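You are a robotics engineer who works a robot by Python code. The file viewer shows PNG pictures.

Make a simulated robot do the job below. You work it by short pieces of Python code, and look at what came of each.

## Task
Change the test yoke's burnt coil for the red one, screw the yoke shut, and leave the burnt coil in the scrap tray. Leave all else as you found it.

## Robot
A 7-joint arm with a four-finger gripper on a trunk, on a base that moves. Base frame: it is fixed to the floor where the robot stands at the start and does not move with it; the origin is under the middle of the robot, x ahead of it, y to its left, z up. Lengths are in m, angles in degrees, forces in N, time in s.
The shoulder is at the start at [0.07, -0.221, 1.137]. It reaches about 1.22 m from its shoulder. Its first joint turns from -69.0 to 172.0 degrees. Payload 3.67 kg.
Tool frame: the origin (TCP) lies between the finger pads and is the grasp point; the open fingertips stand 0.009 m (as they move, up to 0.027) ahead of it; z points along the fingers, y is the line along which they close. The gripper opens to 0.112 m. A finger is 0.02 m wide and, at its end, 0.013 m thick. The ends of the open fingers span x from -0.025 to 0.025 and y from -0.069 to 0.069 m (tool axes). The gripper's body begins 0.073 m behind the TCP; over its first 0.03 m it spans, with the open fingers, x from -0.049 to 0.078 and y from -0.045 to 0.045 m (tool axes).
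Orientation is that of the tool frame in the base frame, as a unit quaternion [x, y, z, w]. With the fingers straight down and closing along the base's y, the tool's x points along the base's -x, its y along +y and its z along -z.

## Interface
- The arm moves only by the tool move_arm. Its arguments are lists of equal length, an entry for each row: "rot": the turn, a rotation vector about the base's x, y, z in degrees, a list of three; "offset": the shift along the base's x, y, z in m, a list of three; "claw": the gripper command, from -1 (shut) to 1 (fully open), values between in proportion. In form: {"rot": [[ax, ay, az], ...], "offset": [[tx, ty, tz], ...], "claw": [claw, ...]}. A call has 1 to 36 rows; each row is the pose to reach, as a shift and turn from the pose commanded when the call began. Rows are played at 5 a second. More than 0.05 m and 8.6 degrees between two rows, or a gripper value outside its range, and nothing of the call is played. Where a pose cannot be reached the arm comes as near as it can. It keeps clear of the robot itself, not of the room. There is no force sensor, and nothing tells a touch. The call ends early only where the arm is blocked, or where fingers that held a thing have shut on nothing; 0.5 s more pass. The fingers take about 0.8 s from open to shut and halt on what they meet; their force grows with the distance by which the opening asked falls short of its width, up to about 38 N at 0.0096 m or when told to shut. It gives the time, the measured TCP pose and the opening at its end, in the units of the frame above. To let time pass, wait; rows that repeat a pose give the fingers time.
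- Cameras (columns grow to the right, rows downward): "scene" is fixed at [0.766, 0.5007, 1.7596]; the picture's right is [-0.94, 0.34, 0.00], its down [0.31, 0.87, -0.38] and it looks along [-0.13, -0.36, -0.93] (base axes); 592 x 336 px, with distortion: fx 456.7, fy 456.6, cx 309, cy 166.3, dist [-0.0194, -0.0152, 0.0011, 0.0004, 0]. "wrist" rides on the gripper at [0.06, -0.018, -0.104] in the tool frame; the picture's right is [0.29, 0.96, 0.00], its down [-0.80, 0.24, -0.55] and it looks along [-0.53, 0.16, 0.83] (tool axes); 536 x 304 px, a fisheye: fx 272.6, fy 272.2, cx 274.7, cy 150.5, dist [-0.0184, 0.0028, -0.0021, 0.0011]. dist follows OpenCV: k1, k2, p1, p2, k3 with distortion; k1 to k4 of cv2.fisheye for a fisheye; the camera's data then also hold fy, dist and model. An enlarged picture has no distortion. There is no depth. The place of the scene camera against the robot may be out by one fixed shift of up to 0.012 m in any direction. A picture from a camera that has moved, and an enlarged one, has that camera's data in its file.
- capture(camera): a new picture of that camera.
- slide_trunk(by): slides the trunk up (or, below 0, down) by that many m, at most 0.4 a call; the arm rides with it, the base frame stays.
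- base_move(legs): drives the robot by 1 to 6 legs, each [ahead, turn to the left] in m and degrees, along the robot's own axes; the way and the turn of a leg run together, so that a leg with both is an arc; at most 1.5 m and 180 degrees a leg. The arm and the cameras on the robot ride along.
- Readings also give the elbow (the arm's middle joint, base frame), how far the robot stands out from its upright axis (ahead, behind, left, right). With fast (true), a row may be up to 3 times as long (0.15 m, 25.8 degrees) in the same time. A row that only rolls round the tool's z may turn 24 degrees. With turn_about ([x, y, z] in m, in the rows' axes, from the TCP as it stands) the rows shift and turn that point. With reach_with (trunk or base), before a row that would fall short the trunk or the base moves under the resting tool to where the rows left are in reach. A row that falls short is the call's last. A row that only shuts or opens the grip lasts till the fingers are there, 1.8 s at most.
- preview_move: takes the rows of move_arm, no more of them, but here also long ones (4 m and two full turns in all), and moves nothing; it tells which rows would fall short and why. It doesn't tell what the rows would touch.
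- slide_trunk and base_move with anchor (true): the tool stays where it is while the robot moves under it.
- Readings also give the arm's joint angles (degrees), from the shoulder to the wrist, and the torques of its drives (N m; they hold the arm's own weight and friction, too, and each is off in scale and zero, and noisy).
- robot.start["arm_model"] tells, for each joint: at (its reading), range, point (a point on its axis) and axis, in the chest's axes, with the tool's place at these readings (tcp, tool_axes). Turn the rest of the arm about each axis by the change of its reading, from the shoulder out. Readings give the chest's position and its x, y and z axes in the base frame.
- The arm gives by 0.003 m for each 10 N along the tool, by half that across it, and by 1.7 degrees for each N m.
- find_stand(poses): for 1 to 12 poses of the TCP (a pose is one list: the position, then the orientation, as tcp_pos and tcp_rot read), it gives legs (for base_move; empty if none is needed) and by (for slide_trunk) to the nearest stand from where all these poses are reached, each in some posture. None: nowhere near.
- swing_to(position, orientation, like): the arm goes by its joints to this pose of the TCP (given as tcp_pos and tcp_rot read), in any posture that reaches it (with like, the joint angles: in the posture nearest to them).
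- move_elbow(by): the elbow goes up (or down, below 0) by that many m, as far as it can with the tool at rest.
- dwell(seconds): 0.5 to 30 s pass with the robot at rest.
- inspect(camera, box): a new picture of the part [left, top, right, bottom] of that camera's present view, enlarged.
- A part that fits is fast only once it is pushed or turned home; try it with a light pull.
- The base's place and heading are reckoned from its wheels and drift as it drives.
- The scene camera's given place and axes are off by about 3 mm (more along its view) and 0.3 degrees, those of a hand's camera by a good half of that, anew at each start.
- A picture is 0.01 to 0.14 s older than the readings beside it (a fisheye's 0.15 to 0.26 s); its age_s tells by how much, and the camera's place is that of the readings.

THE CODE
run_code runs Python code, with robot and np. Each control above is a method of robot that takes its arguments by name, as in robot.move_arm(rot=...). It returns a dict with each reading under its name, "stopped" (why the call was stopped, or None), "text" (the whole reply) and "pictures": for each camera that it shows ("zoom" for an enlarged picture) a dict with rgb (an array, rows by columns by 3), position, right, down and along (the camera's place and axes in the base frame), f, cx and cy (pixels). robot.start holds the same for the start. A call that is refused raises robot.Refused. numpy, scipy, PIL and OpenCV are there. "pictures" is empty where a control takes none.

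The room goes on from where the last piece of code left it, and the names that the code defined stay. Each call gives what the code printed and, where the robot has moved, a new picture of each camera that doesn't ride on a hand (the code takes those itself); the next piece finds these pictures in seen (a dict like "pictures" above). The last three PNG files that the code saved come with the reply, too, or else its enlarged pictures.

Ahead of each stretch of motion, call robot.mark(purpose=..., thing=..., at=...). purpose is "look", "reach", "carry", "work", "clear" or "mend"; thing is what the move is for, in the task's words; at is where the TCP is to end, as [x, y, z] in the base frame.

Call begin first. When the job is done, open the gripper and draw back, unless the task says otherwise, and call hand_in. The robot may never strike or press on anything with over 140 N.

Request:
begin()

```text
The code runs in /workdir/runs/start0.
time_s: 0.0
tcp_pos: [0.4177, 0.3398, 1.1688]
tcp_rot: [0.0, 1.0, 0.0, 0.0]
opening: 0.1119
joint angles: [127.9, -5.6, 88.5, 98.8, 126.9, 80.1, -79.4]
joint torques: [38.38, 18.59, 21.25, -7.8, 0.12, -0.2, 0.1]
elbow: [0.4746, -0.137, 1.4523]
trunk travel left (down, up): [-0.585, 0.255]
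robot x, y, heading: [-0.0018, 0.0012, 0.3]
stands out: [0.566, 0.28, 0.418, 0.3]
chest position: [-0.0011, 0.0002, 1.1368]
chest axes: [[1.0, 0.0, -0.0002], [0.0, 1.0, 0.0], [0.0002, 0.0, 1.0]]
at 0 s; pictures: scene
```

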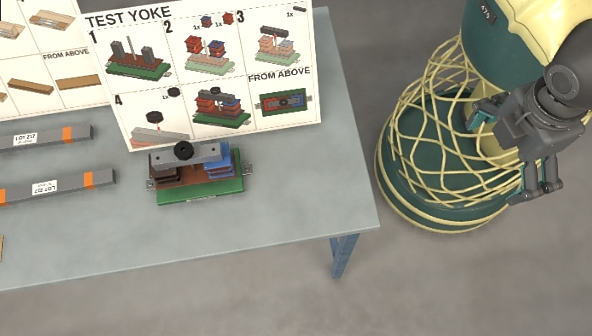

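```python
from PIL import Image
import cv2, json
print(robot.start.keys())
print(robot.start['arm_model'])
def save(p,name,scale=1):
    im=Image.fromarray(p['rgb'])
    if scale!=1: im=im.resize((int(im.width*scale),int(im.height*scale)),Image.LANCZOS)
    im.save(name)
r=robot.capture(camera='scene'); S0=r['pictures']['scene']; print({k:v for k,v in S0.items() if k!='rgb'})
save(S0,'s0.png',2.5)
r=robot.capture(camera='wrist'); W0=r['pictures']['wrist']; print({k:v for k,v in W0.items() if k!='rgb'})
save(W0,'w0.png',2)
r=robot.inspect(camera='scene',box=[80,0,330,150]); print(r['text']); save(r['pictures']['zoom'],'z0.png')
```

```text
dict_keys(['stopped', 'text', 'time_s', 'tcp_pos', 'tcp_rot', 'opening', 'joint angles', 'joint torques', 'elbow', 'trunk travel left (down, up)', 'robot x, y, heading', 'stands out', 'chest position', 'chest axes', 'pictures', 'arm_model'])
{'at': [127.9, -5.61, 88.55, 98.78, 126.94, 80.08, -79.43], 'range': [[-66.0, 170.0], [-23.0, 147.0], [-147.0, 147.0], [2.0, 144.0], [-164.0, 164.0], [-115.0, 115.0], [-172.0, 172.0]], 'point': [[0.0698, -0.1361, 0.0001], [0.0698, -0.2214, 0.0001], [0.1923, -0.2062, 0.0955], [0.4759, -0.1343, 0.3152], [0.4762, 0.0236, 0.3103], [0.4172, 0.3396, 0.2541], [0.4172, 0.3396, 0.1991]], 'axis': [[0.0, -1.0, 0.0], [0.6144, 0.0, -0.789], [0.7852, 0.0977, 0.6115], [-0.6162, 0.0252, 0.7872], [-0.1806, 0.9683, -0.1724], [-0.9831, -0.1833, -0.0001], [0.0002, -0.0001, -1.0]], 'slides': [False, False, False, False, False, False, False], 'tcp': [0.4173, 0.3396, 0.0326], 'tool_axes': [[-1.0, 0.0, -0.0002], [0.0, 1.0, -0.0001], [0.0002, -0.0001, -1.0]]}
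{'position': array([0.766 , 0.5007, 1.7596]), 'right': array([-0.9419,  0.3359,  0.    ]), 'down': array([ 0.311 ,  0.8722, -0.3776]), 'along': array([-0.1268, -0.3557, -0.926 ]), 'f': 456.7, 'cx': 309.0, 'cy': 166.3, 'fy': 456.6, 'dist': array([-0.0194, -0.0152,  0.0011,  0.0004,  0.    ]), 'model': 'radial', 'age_s': 0.098}
{'position': array([0.358 , 0.3213, 1.2739]), 'right': array([-2.890e-01,  9.573e-01, -6.000e-04]), 'down': array([0.7968, 0.2408, 0.5542]), 'along': array([ 0.5307,  0.1596, -0.8324]), 'f': 272.6, 'cx': 274.7, 'cy': 150.5, 'fy': 272.2, 'dist': array([-0.0184,  0.0028, -0.0021,  0.0011]), 'model': 'fisheye', 'age_s': 0.217}
2.20 times; it has an f, cx and cy of its own
at 0 s; pictures: s0.png, w0.png, z0.png
```

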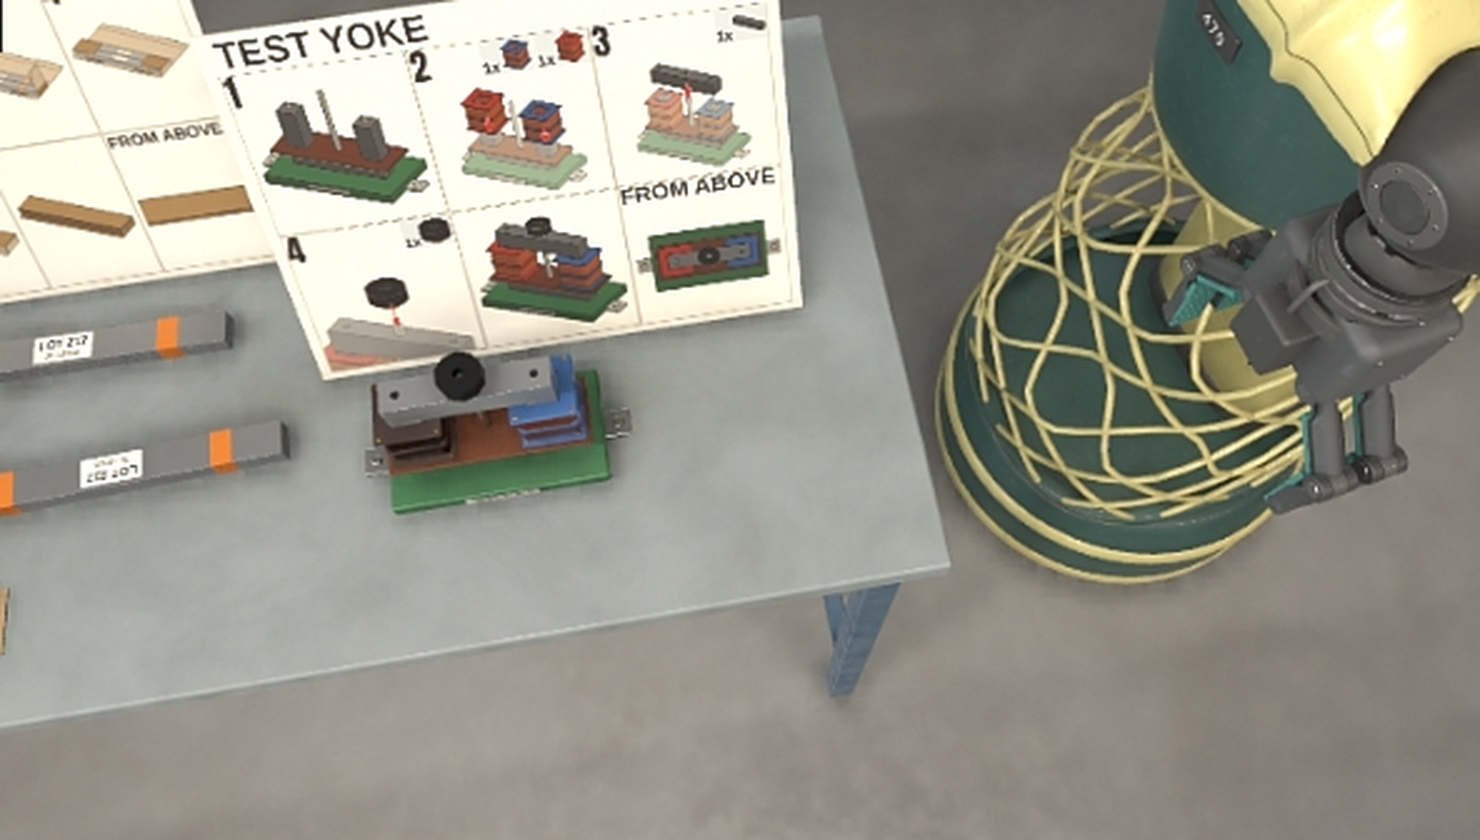

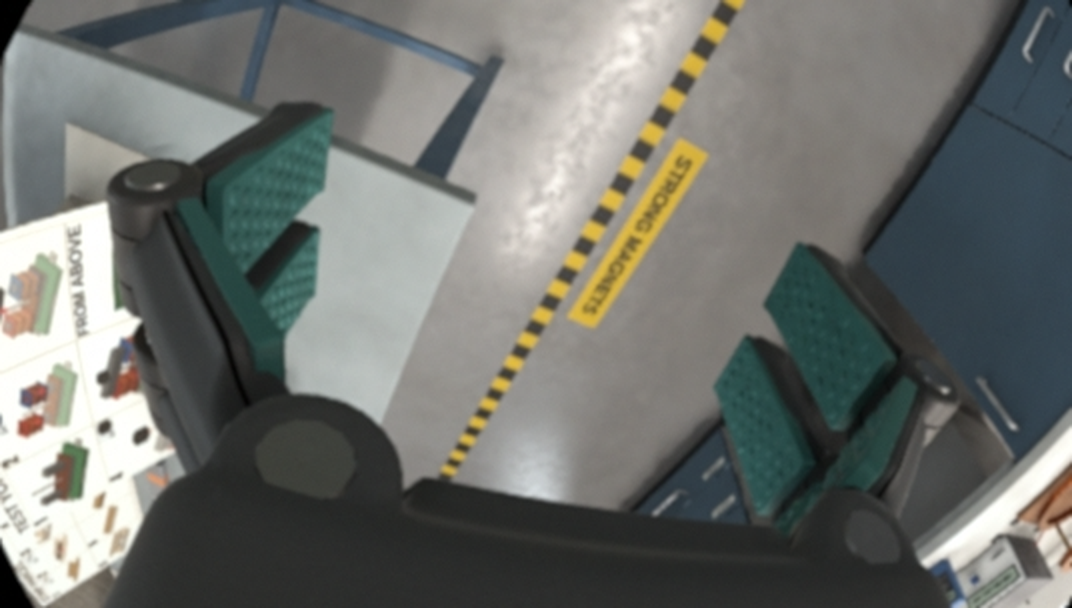

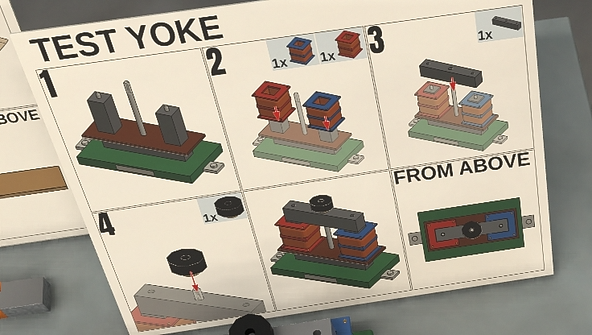

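```python
def zoom(cam,box,name,scale=2):
    r=robot.inspect(camera=cam,box=box); p=r['pictures']['zoom']; save(p,name,scale); return p
Z1=zoom('scene',[140,135,260,210],'z1.png')
print({k:v for k,v in Z1.items() if k!='rgb'},Z1['rgb'].shape)
Z2=zoom('scene',[85,15,245,95],'z2.png')
Z3=zoom('scene',[180,60,325,135],'z3.png')
```

```text
{'position': array([0.766 , 0.5007, 1.7596]), 'right': array([-0.9419,  0.3359,  0.    ]), 'down': array([ 0.311 ,  0.8722, -0.3776]), 'along': array([-0.1268, -0.3557, -0.926 ]), 'f': 2030.8, 'cx': 782.0, 'cy': 139.9, 'age_s': 0.098} (335, 592, 3)
at 0 s; pictures: z1.png, z2.png, z3.png
```

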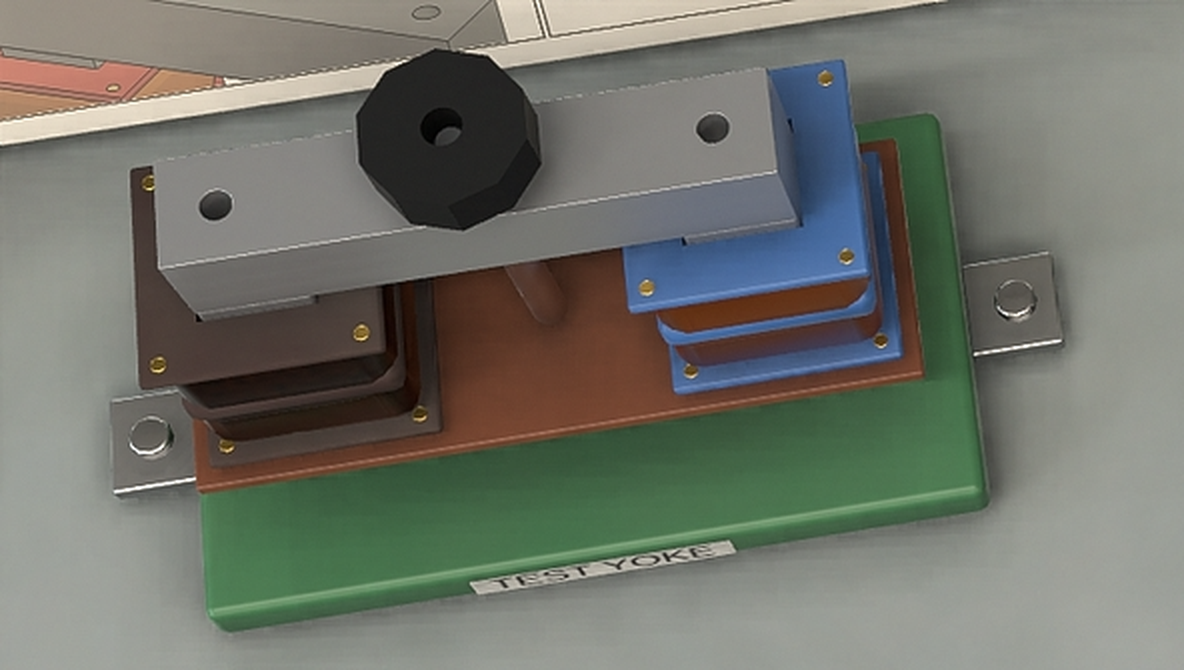

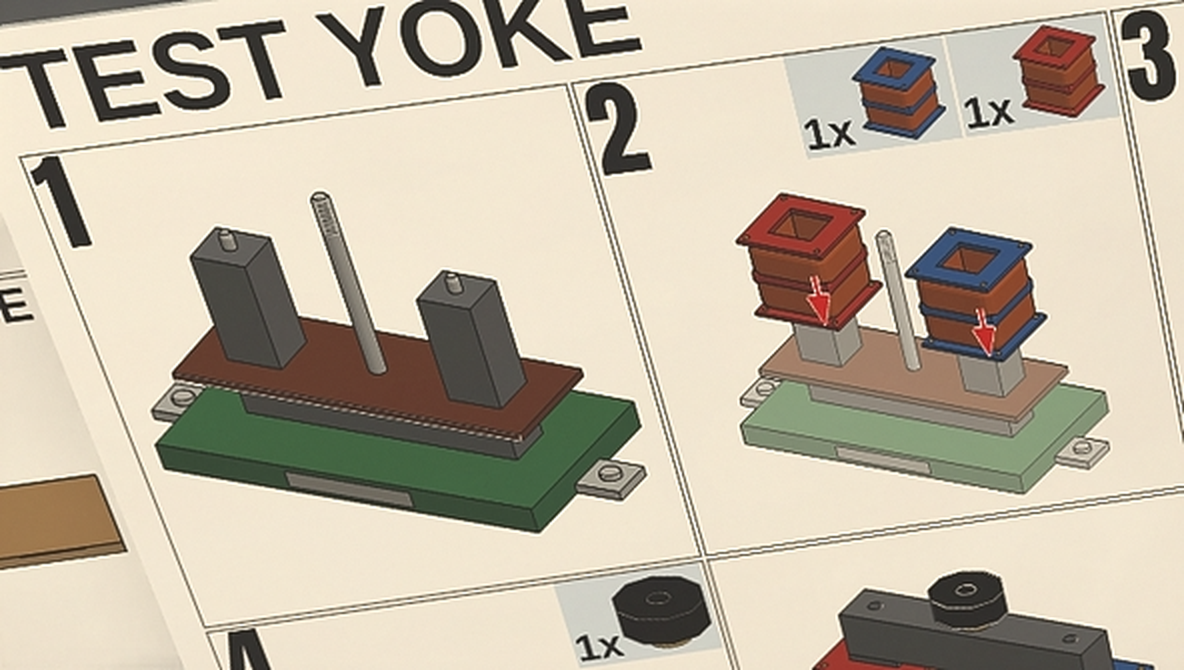

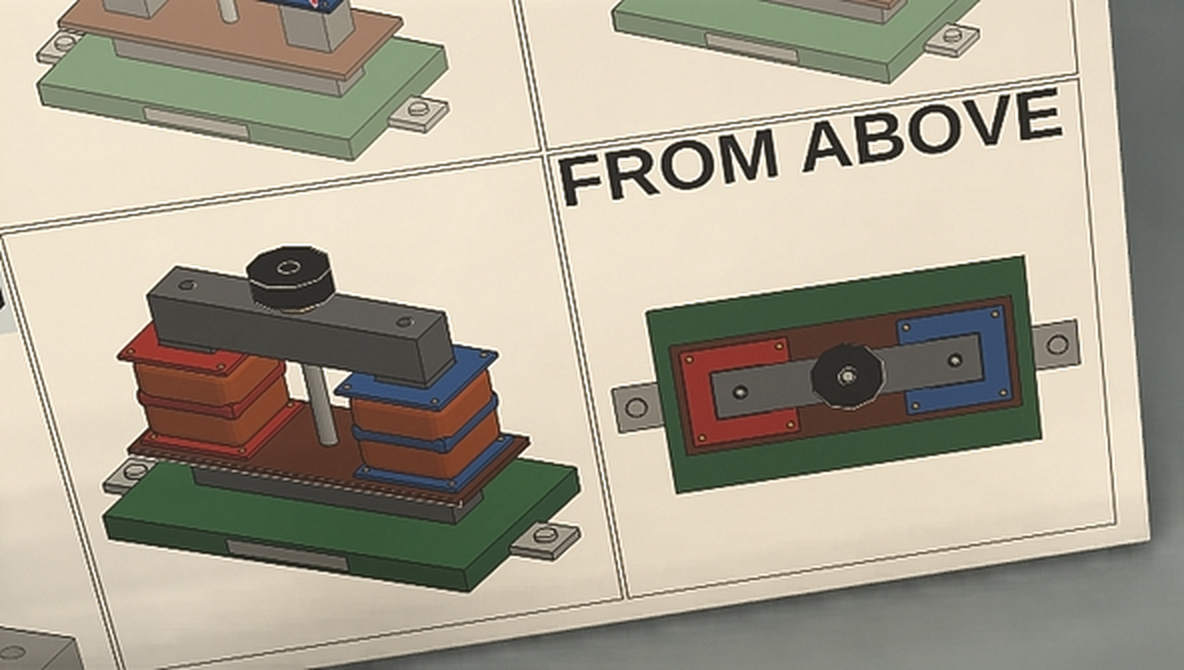

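```python
zoom('wrist',[0,0,160,150],'z1.png')
zoom('wrist',[0,150,160,304],'z2.png')
zoom('wrist',[400,150,536,304],'z3.png')
```

```text
at 0 s; pictures: z1.png, z2.png, z3.png
```

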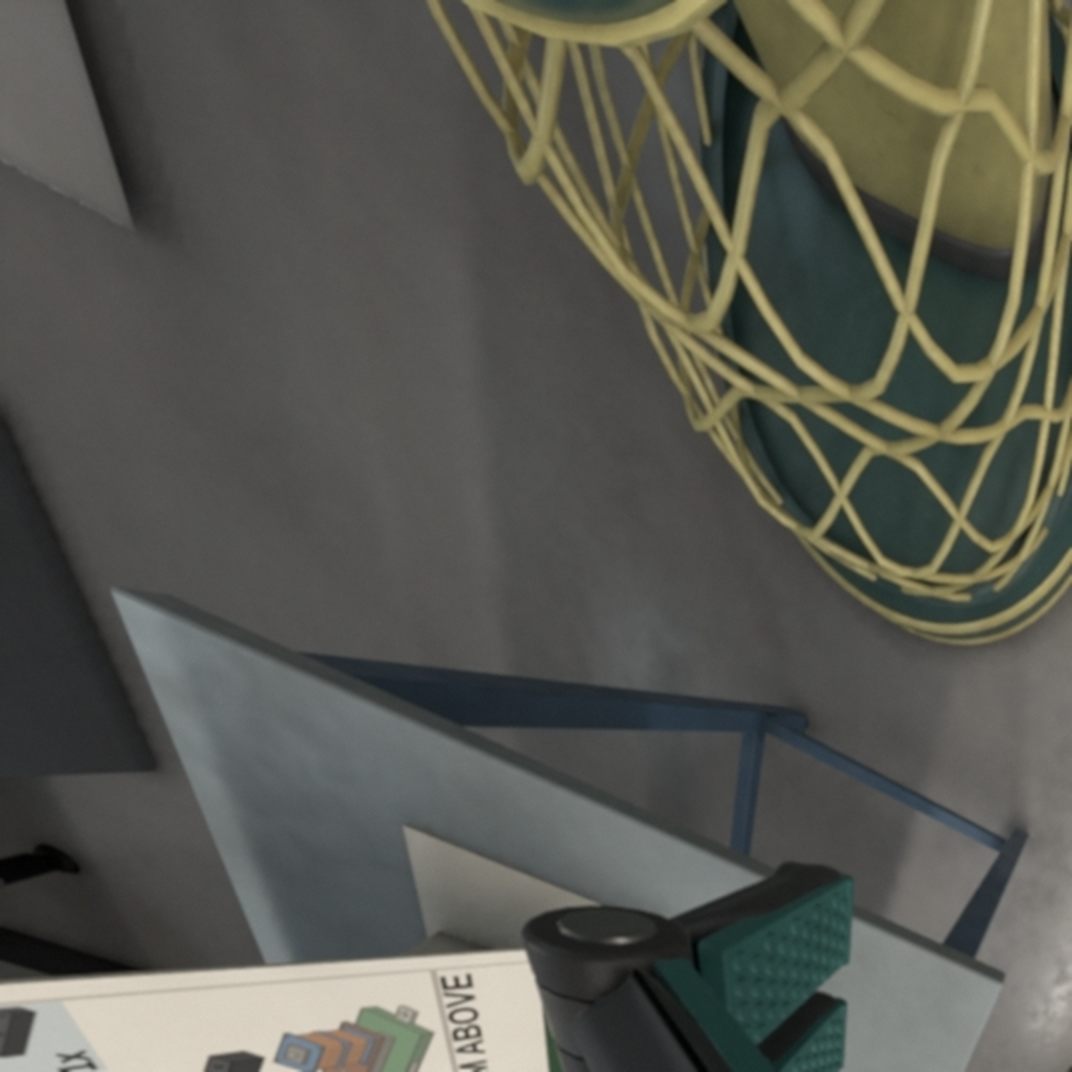

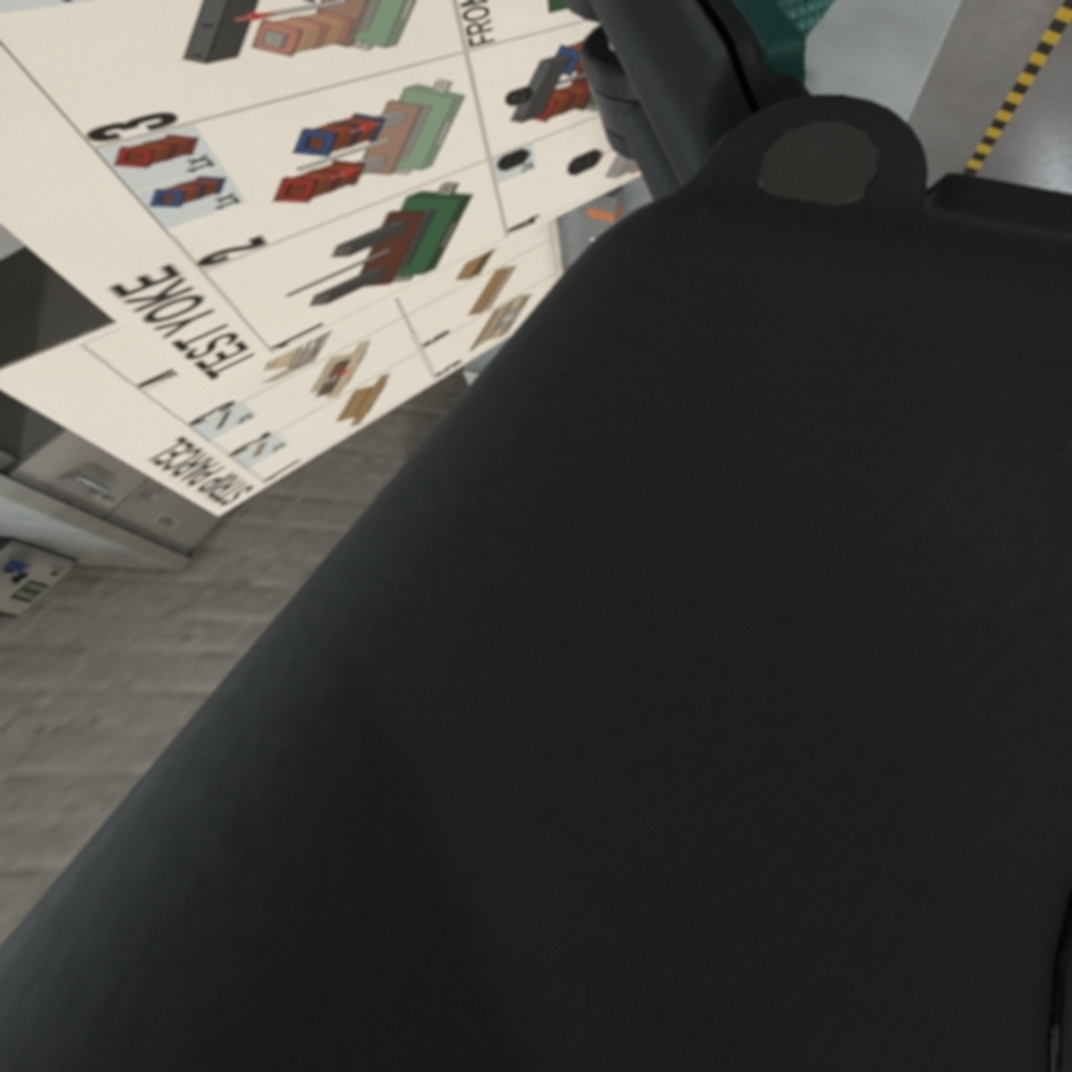

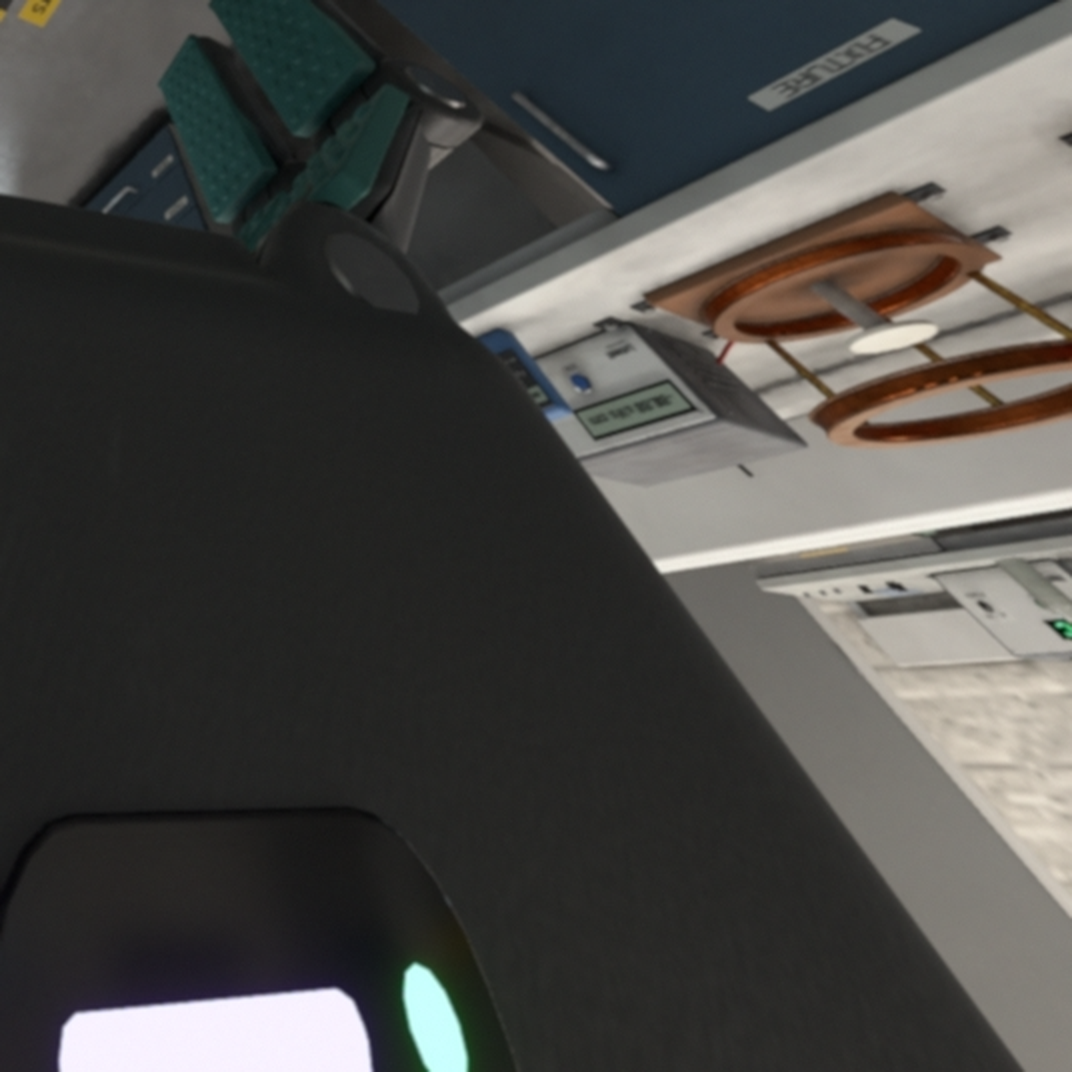

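```python
zoom('scene',[0,0,130,120],'z1.png')
zoom('scene',[0,110,140,220],'z2.png')
zoom('scene',[0,210,120,300],'z3.png')
```

```text
at 0 s; pictures: z1.png, z2.png, z3.png
```

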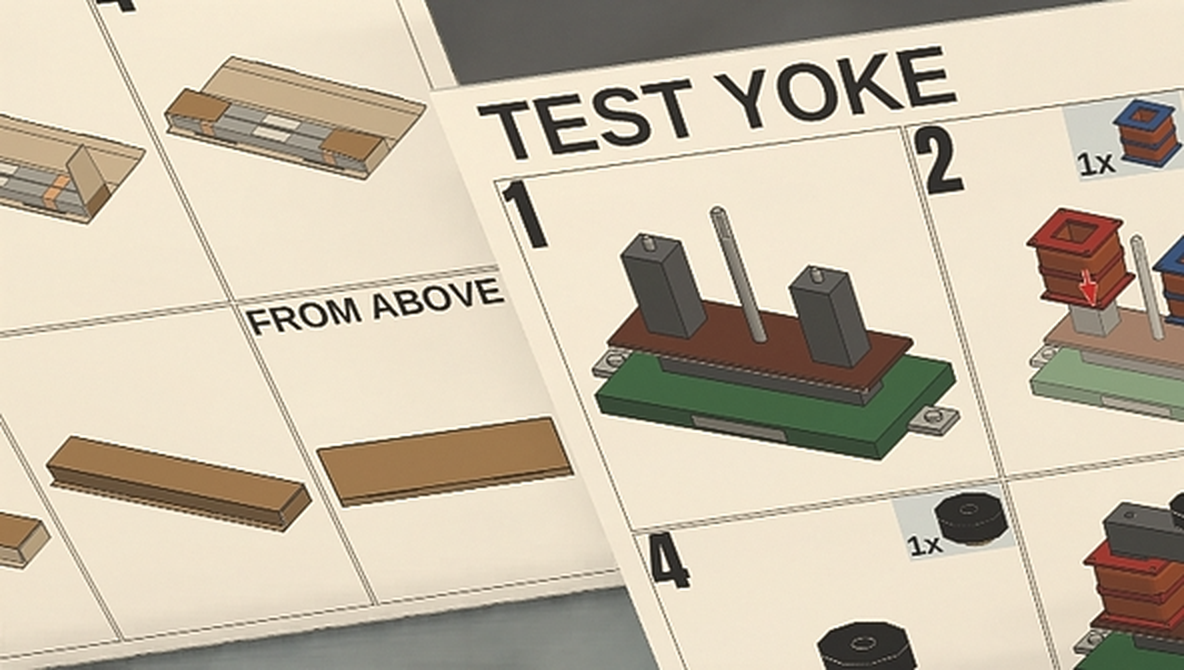

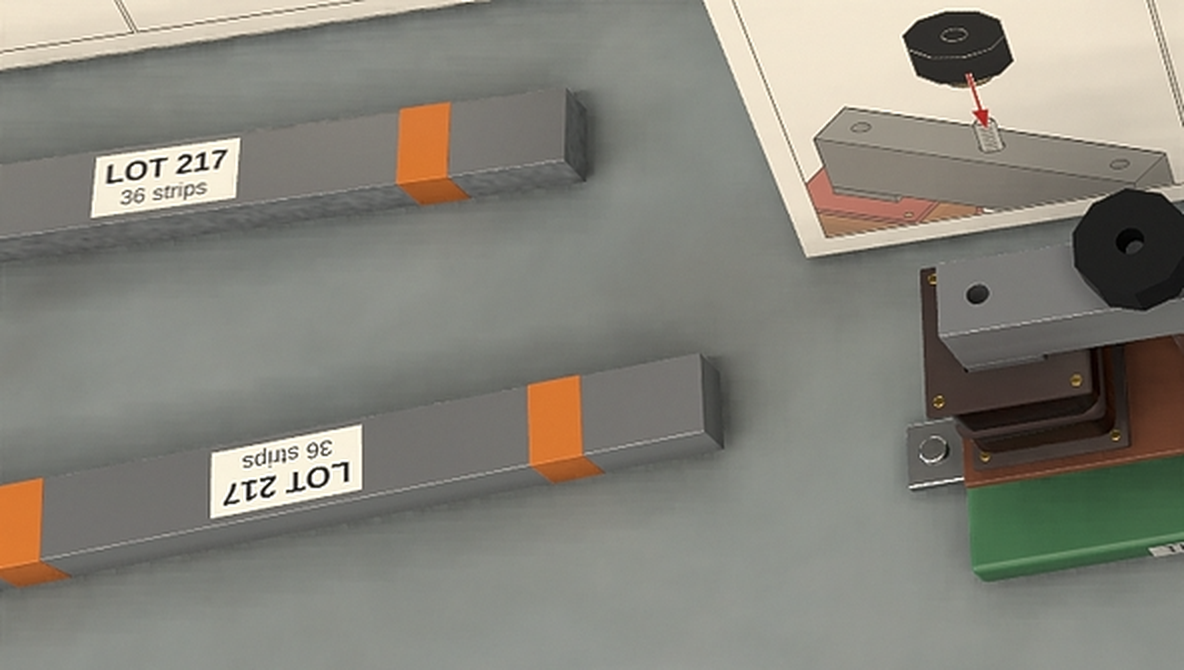

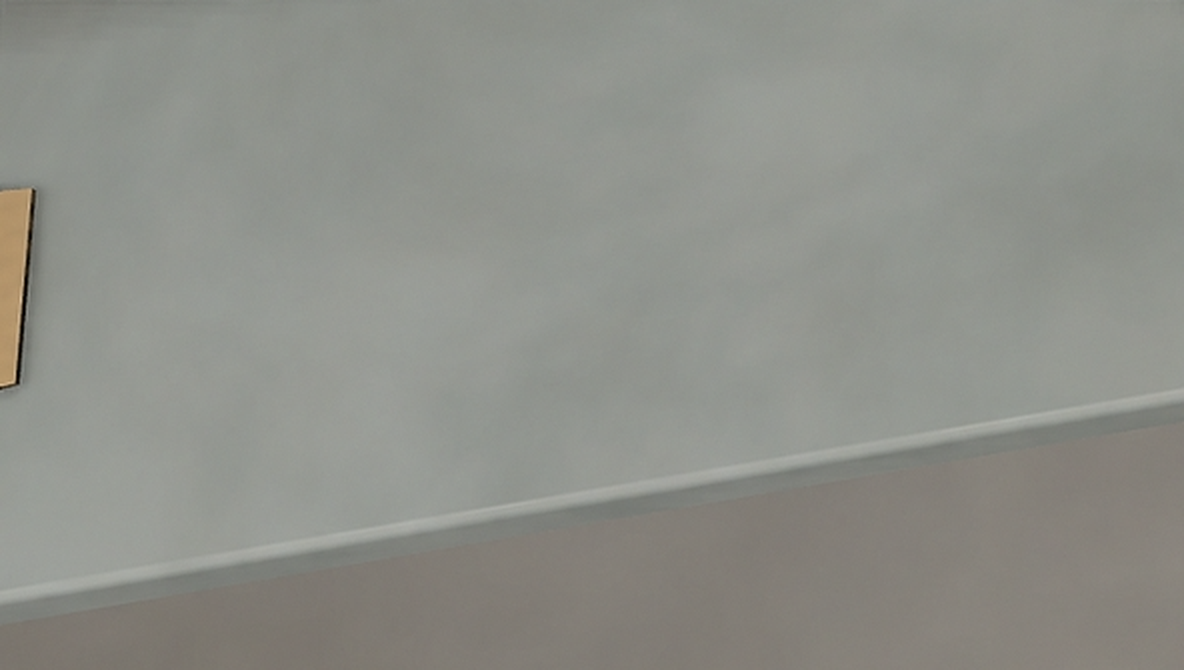

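```python
from scipy.spatial.transform import Rotation as Rot
def K_of(p): return np.array([[p['f'],0,p['cx']],[0,p.get('fy',p['f']),p['cy']],[0,0,1.]])
def Rc(p):
    M=np.array([p['right'],p['down'],p['along']],float).T
    u,s,vt=np.linalg.svd(M); return u@vt
def ray(p,u,v):
    pt=np.array([[[u,v]]],float); m=p.get('model')
    if m=='fisheye':
        x=(u-p['cx'])/p['f']; y=(v-p['cy'])/p['fy']; td=np.hypot(x,y); k=p['dist']; t=td
        for _ in range(30): t=td/(1+k[0]*t**2+k[1]*t**4+k[2]*t**6+k[3]*t**8)
        d=np.array([np.sin(t)*x/max(td,1e-9),np.sin(t)*y/max(td,1e-9),np.cos(t)])
    elif m=='radial':
        n=cv2.undistortPoints(pt,K_of(p),np.array(p['dist'],float)).ravel(); d=np.array([n[0],n[1],1])
    else: d=np.array([(u-p['cx'])/p['f'],(v-p['cy'])/p['f'],1])
    d=Rc(p)@d; return np.array(p['position'],float),d/np.linalg.norm(d)
def proj(p,X):
    X=np.atleast_2d(np.array(X,float)); c=(X-p['position'])@Rc(p); m=p.get('model')
    if m=='fisheye':
        r=np.hypot(c[:,0],c[:,1]); t=np.arctan2(r,c[:,2]); k=p['dist']; td=t*(1+k[0]*t**2+k[1]*t**4+k[2]*t**6+k[3]*t**8)
        return np.c_[p['cx']+p['f']*td*c[:,0]/np.maximum(r,1e-12),p['cy']+p['fy']*td*c[:,1]/np.maximum(r,1e-12)]
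    if m=='radial':
        return cv2.projectPoints(c,np.zeros(3),np.zeros(3),K_of(p),np.array(p['dist'],float))[0].reshape(-1,2)
    return np.c_[p['cx']+p['f']*c[:,0]/c[:,2],p['cy']+p['f']*c[:,1]/c[:,2]]
def onz(p,u,v,z):
    o,d=ray(p,u,v); return o+d*(z-o[2])/d[2]
def tri(obs):
    A=np.zeros((3,3)); b=np.zeros(3); rs=[ray(*o) for o in obs]
    for o,d in rs:
        M=np.eye(3)-np.outer(d,d); A+=M; b+=M@o
    X=np.linalg.solve(A,b)
    return X,[round(float(np.linalg.norm(np.cross(X-o,d))),4) for o,d in rs]
np.set_printoptions(precision=4,suppress=True)
print('corner',tri([(S0,948/2.5,567/2.5),(W0,475/2,205/2)]))
print('corner2',tri([(S0,818/2.5,17/2.5),(W0,18/2,32/2)]))
zz=0.8
for n,(u,v) in dict(c1=(948,567),c2=(818,17),edge=(0,722),sheetBL=(325,379),sheetBR=(802,306),g1=(393,512),g2=(610,478),g3=(597,372)).items():
    print(n,[onz(S0,u/2.5,v/2.5,z) for z in (0.75,0.8,0.85,0.9)])
```

```text
corner (array([0.5519, 0.3191, 0.8478]), [0.0056, 0.0056])
corner2 (array([ 0.4566, -0.2324,  0.862 ]), [0.0, 0.0])
c1 [array([0.5276, 0.3058, 0.75  ]), array([0.5394, 0.3154, 0.8   ]), array([0.5513, 0.3251, 0.85  ]), array([0.5631, 0.3347, 0.9   ])]
c2 [array([ 0.4181, -0.3238,  0.75  ]), array([ 0.4353, -0.283 ,  0.8   ]), array([ 0.4525, -0.2421,  0.85  ]), array([ 0.4698, -0.2013,  0.9   ])]
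edge [array([1.3598, 0.1577, 0.75  ]), array([1.3304, 0.1747, 0.8   ]), array([1.301 , 0.1917, 0.85  ]), array([1.2716, 0.2087, 0.9   ])]
sheetBL [array([ 1.0242, -0.0696,  0.75  ]), array([ 1.0115, -0.0414,  0.8   ]), array([ 0.9987, -0.0132,  0.85  ]), array([0.9859, 0.0151, 0.9   ])]
sheetBR [array([0.5605, 0.0117, 0.75  ]), array([0.5707, 0.0359, 0.8   ]), array([0.5809, 0.0601, 0.85  ]), array([0.591 , 0.0844, 0.9   ])]
g1 [array([0.9909, 0.0854, 0.75  ]), array([0.9798, 0.106 , 0.8   ]), array([0.9686, 0.1265, 0.85  ]), array([0.9575, 0.1471, 0.9   ])]
g2 [array([0.7919, 0.1211, 0.75  ]), array([0.7906, 0.1399, 0.8   ]), array([0.7893, 0.1587, 0.85  ]), array([0.788 , 0.1775, 0.9   ])]
g3 [array([0.7728, 0.0124, 0.75  ]), array([0.7725, 0.0366, 0.8   ]), array([0.7721, 0.0608, 0.85  ]), array([0.7718, 0.085 , 0.9   ])]
at 0 s; pictures: none, as the robot has not moved
```

```python
a=zoom('wrist',[380,0,536,150],'z1.png')
b=zoom('wrist',[180,100,400,304],'z2.png')
c=zoom('wrist',[30,220,110,304],'z3.png')
for p in (a,b,c): print({k:v for k,v in p.items() if k!='rgb'})
for n,(u,v) in dict(cab1=(865,250),cab2=(1020,10),cab3=(622,510),cab4=(722,422),tape1=(735,5),tape2=(447,475),leg=(497,60)).items():
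    print(n,onz(W0,u/2,v/2,0))
```

```text
{'position': array([0.358 , 0.3213, 1.2739]), 'right': array([-0.289 ,  0.9573, -0.0006]), 'down': array([0.7968, 0.2408, 0.5542]), 'along': array([ 0.5307,  0.1596, -0.8324]), 'f': 250.2, 'cx': -0.7, 'cy': 536.3, 'age_s': 0.217}
{'position': array([0.358 , 0.3213, 1.2739]), 'right': array([-0.289 ,  0.9573, -0.0006]), 'down': array([0.7968, 0.2408, 0.5542]), 'along': array([ 0.5307,  0.1596, -0.8324]), 'f': 544.8, 'cx': 225.1, 'cy': 132.5, 'age_s': 0.217}
{'position': array([0.358 , 0.3213, 1.2739]), 'right': array([-0.289 ,  0.9573, -0.0006]), 'down': array([0.7968, 0.2408, 0.5542]), 'along': array([ 0.5307,  0.1596, -0.8324]), 'f': 615.9, 'cx': 976.9, 'cy': -132.3, 'age_s': 0.217}
cab1 [0.7214 1.4161 0.    ]
cab2 [-0.2059  1.5855  0.    ]
cab3 [2.0697 1.1476 0.    ]
cab4 [1.4844 1.2938 0.    ]
tape1 [0.2567 0.7387 0.    ]
tape2 [2.0449 0.4229 0.    ]
leg [0.567  0.2578 0.    ]
at 0 s; pictures: z1.png, z2.png, z3.png
```

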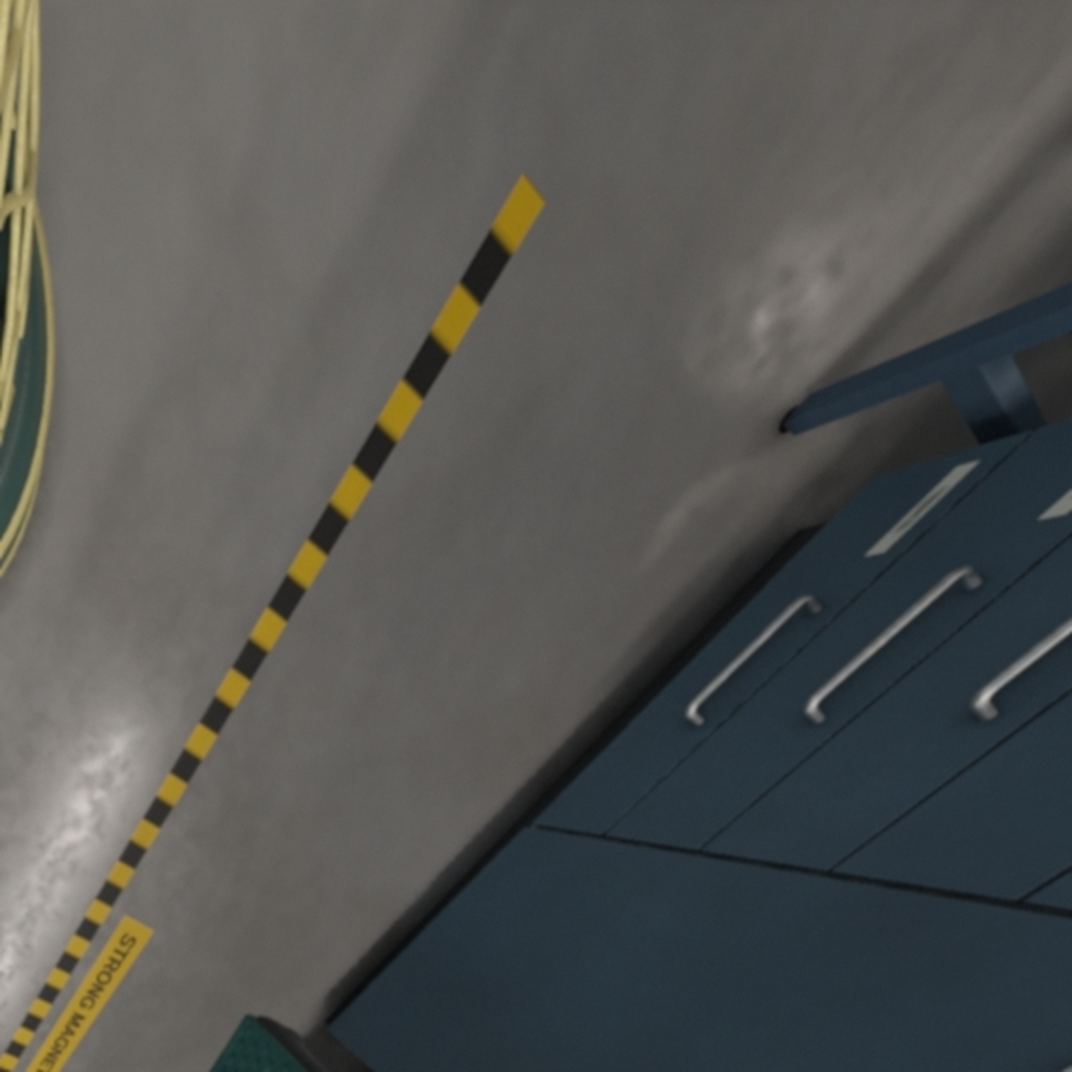

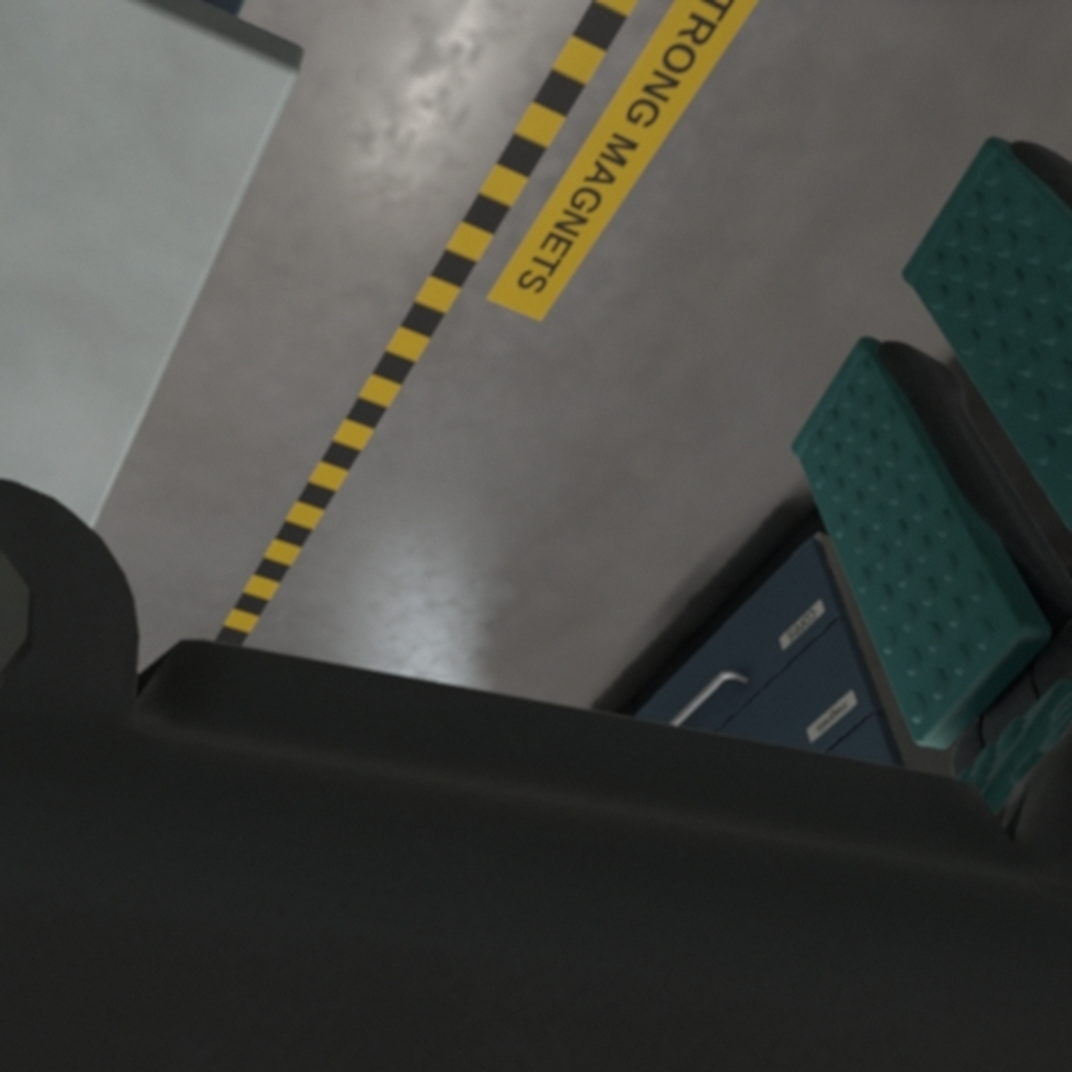

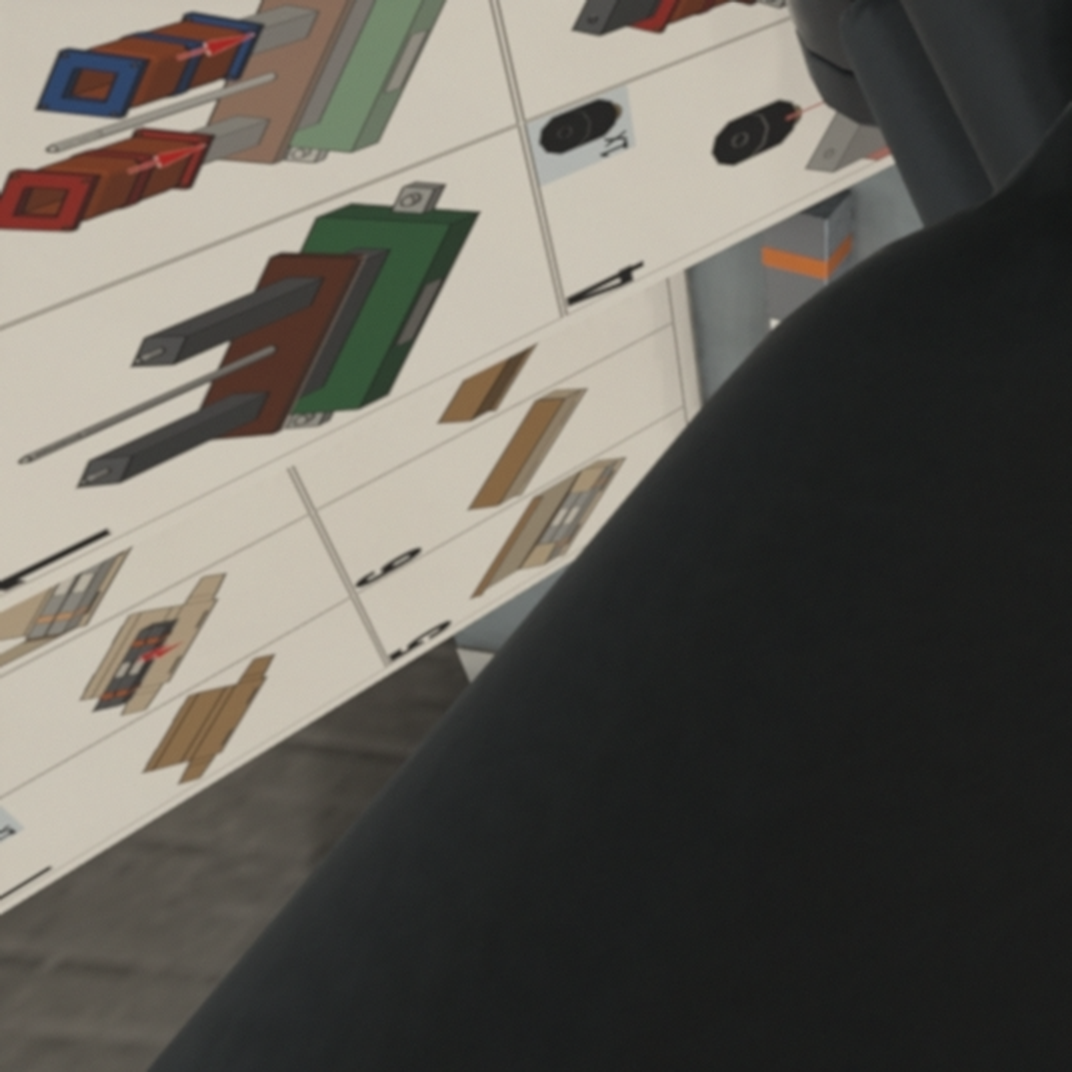

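```python
from scipy.spatial.transform import Slerp
class C: pass
cur=C(); cur.p=np.array(robot.start['tcp_pos'],float); cur.R=Rot.from_quat(robot.start['tcp_rot']); cur.c=1.0; cur.r=robot.start
RD=Rot.from_quat([0,1,0,0])
def down(yaw): return Rot.from_euler('z',yaw,degrees=True)*RD
def claw_of(w): return float(np.clip(2*w/0.112-1,-1,1))
def show(r):
    print('t',r['time_s'],'stopped',r['stopped'],'tcp',np.array(r['tcp_pos']),'rv',(Rot.from_quat(r['tcp_rot'])*RD.inv()).as_euler('xyz',degrees=True).round(2),'open',r['opening'])
    print('  q',r['joint angles'],'tau',r['joint torques'],'elbow',r['elbow'],'base',r['robot x, y, heading'],'trunk',r['trunk travel left (down, up)'])
def seg(p0,R0,c0,p1,R1,c1,v=0.04,w=7.5,ease=True,nmin=1):
    p0=np.array(p0,float);p1=np.array(p1,float); rv=(R1*R0.inv()).as_rotvec()
    k=max(np.linalg.norm(p1-p0)/v,np.degrees(np.linalg.norm(rv))/w)
    if ease and k>1.5:
        n=int(np.ceil(k))+2; wts=np.ones(n); wts[0]=wts[-1]=0.33; wts[1]=min(wts[1],0.75); wts[-2]=min(wts[-2],0.75)
        if n<nmin: wts=np.ones(nmin)
    else: wts=np.ones(max(nmin,int(np.ceil(k))))
    s=np.cumsum(wts)/wts.sum()
    return [(p0+(p1-p0)*t,Rot.from_rotvec(rv*t)*R0,c0+(c1-c0)*t) for t in s]
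def to_rows(poses):
    return dict(rot=[(R*cur.R.inv()).as_rotvec(degrees=True).tolist() for p,R,c in poses],offset=[(np.array(p)-cur.p).tolist() for p,R,c in poses],claw=[float(np.clip(c,-1,1)) for p,R,c in poses])
def play(poses,quiet=False,**kw):
    for i in range(0,len(poses),36):
        ch=poses[i:i+36]; r=robot.move_arm(**to_rows(ch),**kw); cur.r=r
        if r['stopped']:
            print(r['text']); cur.p=np.array(r['tcp_pos']); cur.R=Rot.from_quat(r['tcp_rot']); return r
        cur.p,cur.R,cur.c=np.array(ch[-1][0]),ch[-1][1],ch[-1][2]
    if not quiet: show(r)
    return r
def go(p,R=None,c=None,**kw):
    return play(seg(cur.p,cur.R,cur.c,p,cur.R if R is None else R,cur.c if c is None else c,**kw))
def wrist(name=None,scale=2):
    p=robot.capture(camera='wrist')['pictures']['wrist']
    if name: save(p,name,scale)
    return p
Rl=Rot.from_euler('z',-20,degrees=True)*Rot.from_euler('y',-38,degrees=True)*RD
pl=[0.68,0.32,1.22]
ps=seg(cur.p,cur.R,1,pl,Rl,1)
print(robot.preview_move(**to_rows(ps))['text'])
```

```text
every row is in reach
at 0 s; pictures: scene
```

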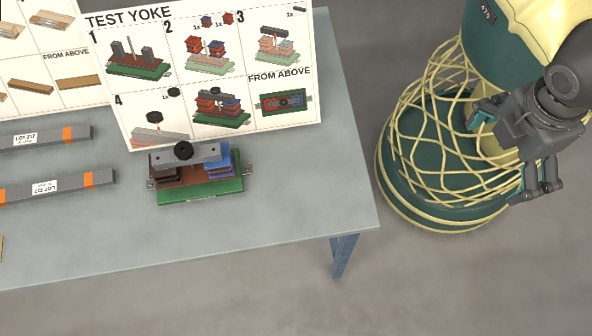

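```python
ZA=zoom('scene',[143,138,213,190],'za.png'); ZB=zoom('scene',[185,135,258,190],'zb.png'); ZC=zoom('scene',[145,160,255,210],'zc.png')
robot.mark(purpose='look',thing='red coil and scrap tray',at=pl)
play(ps)
W1=wrist('w1.png',2.5)
```

```text
t 2.3 stopped None tcp [0.6784 0.3212 1.2219] rv [  0.23 -38.12 -20.06] open 0.1119
  q [136.6, -11.2, 70.4, 82.0, 103.5, 82.5, -74.8] tau [41.44, 24.99, 13.66, -9.86, -1.35, 0.06, 0.1] elbow [0.4261, -0.086, 1.4945] base [-0.0018, 0.0012, 0.3] trunk [-0.585, 0.255]
at 2 s; pictures: scene, zb.png, zc.png, w1.png
```

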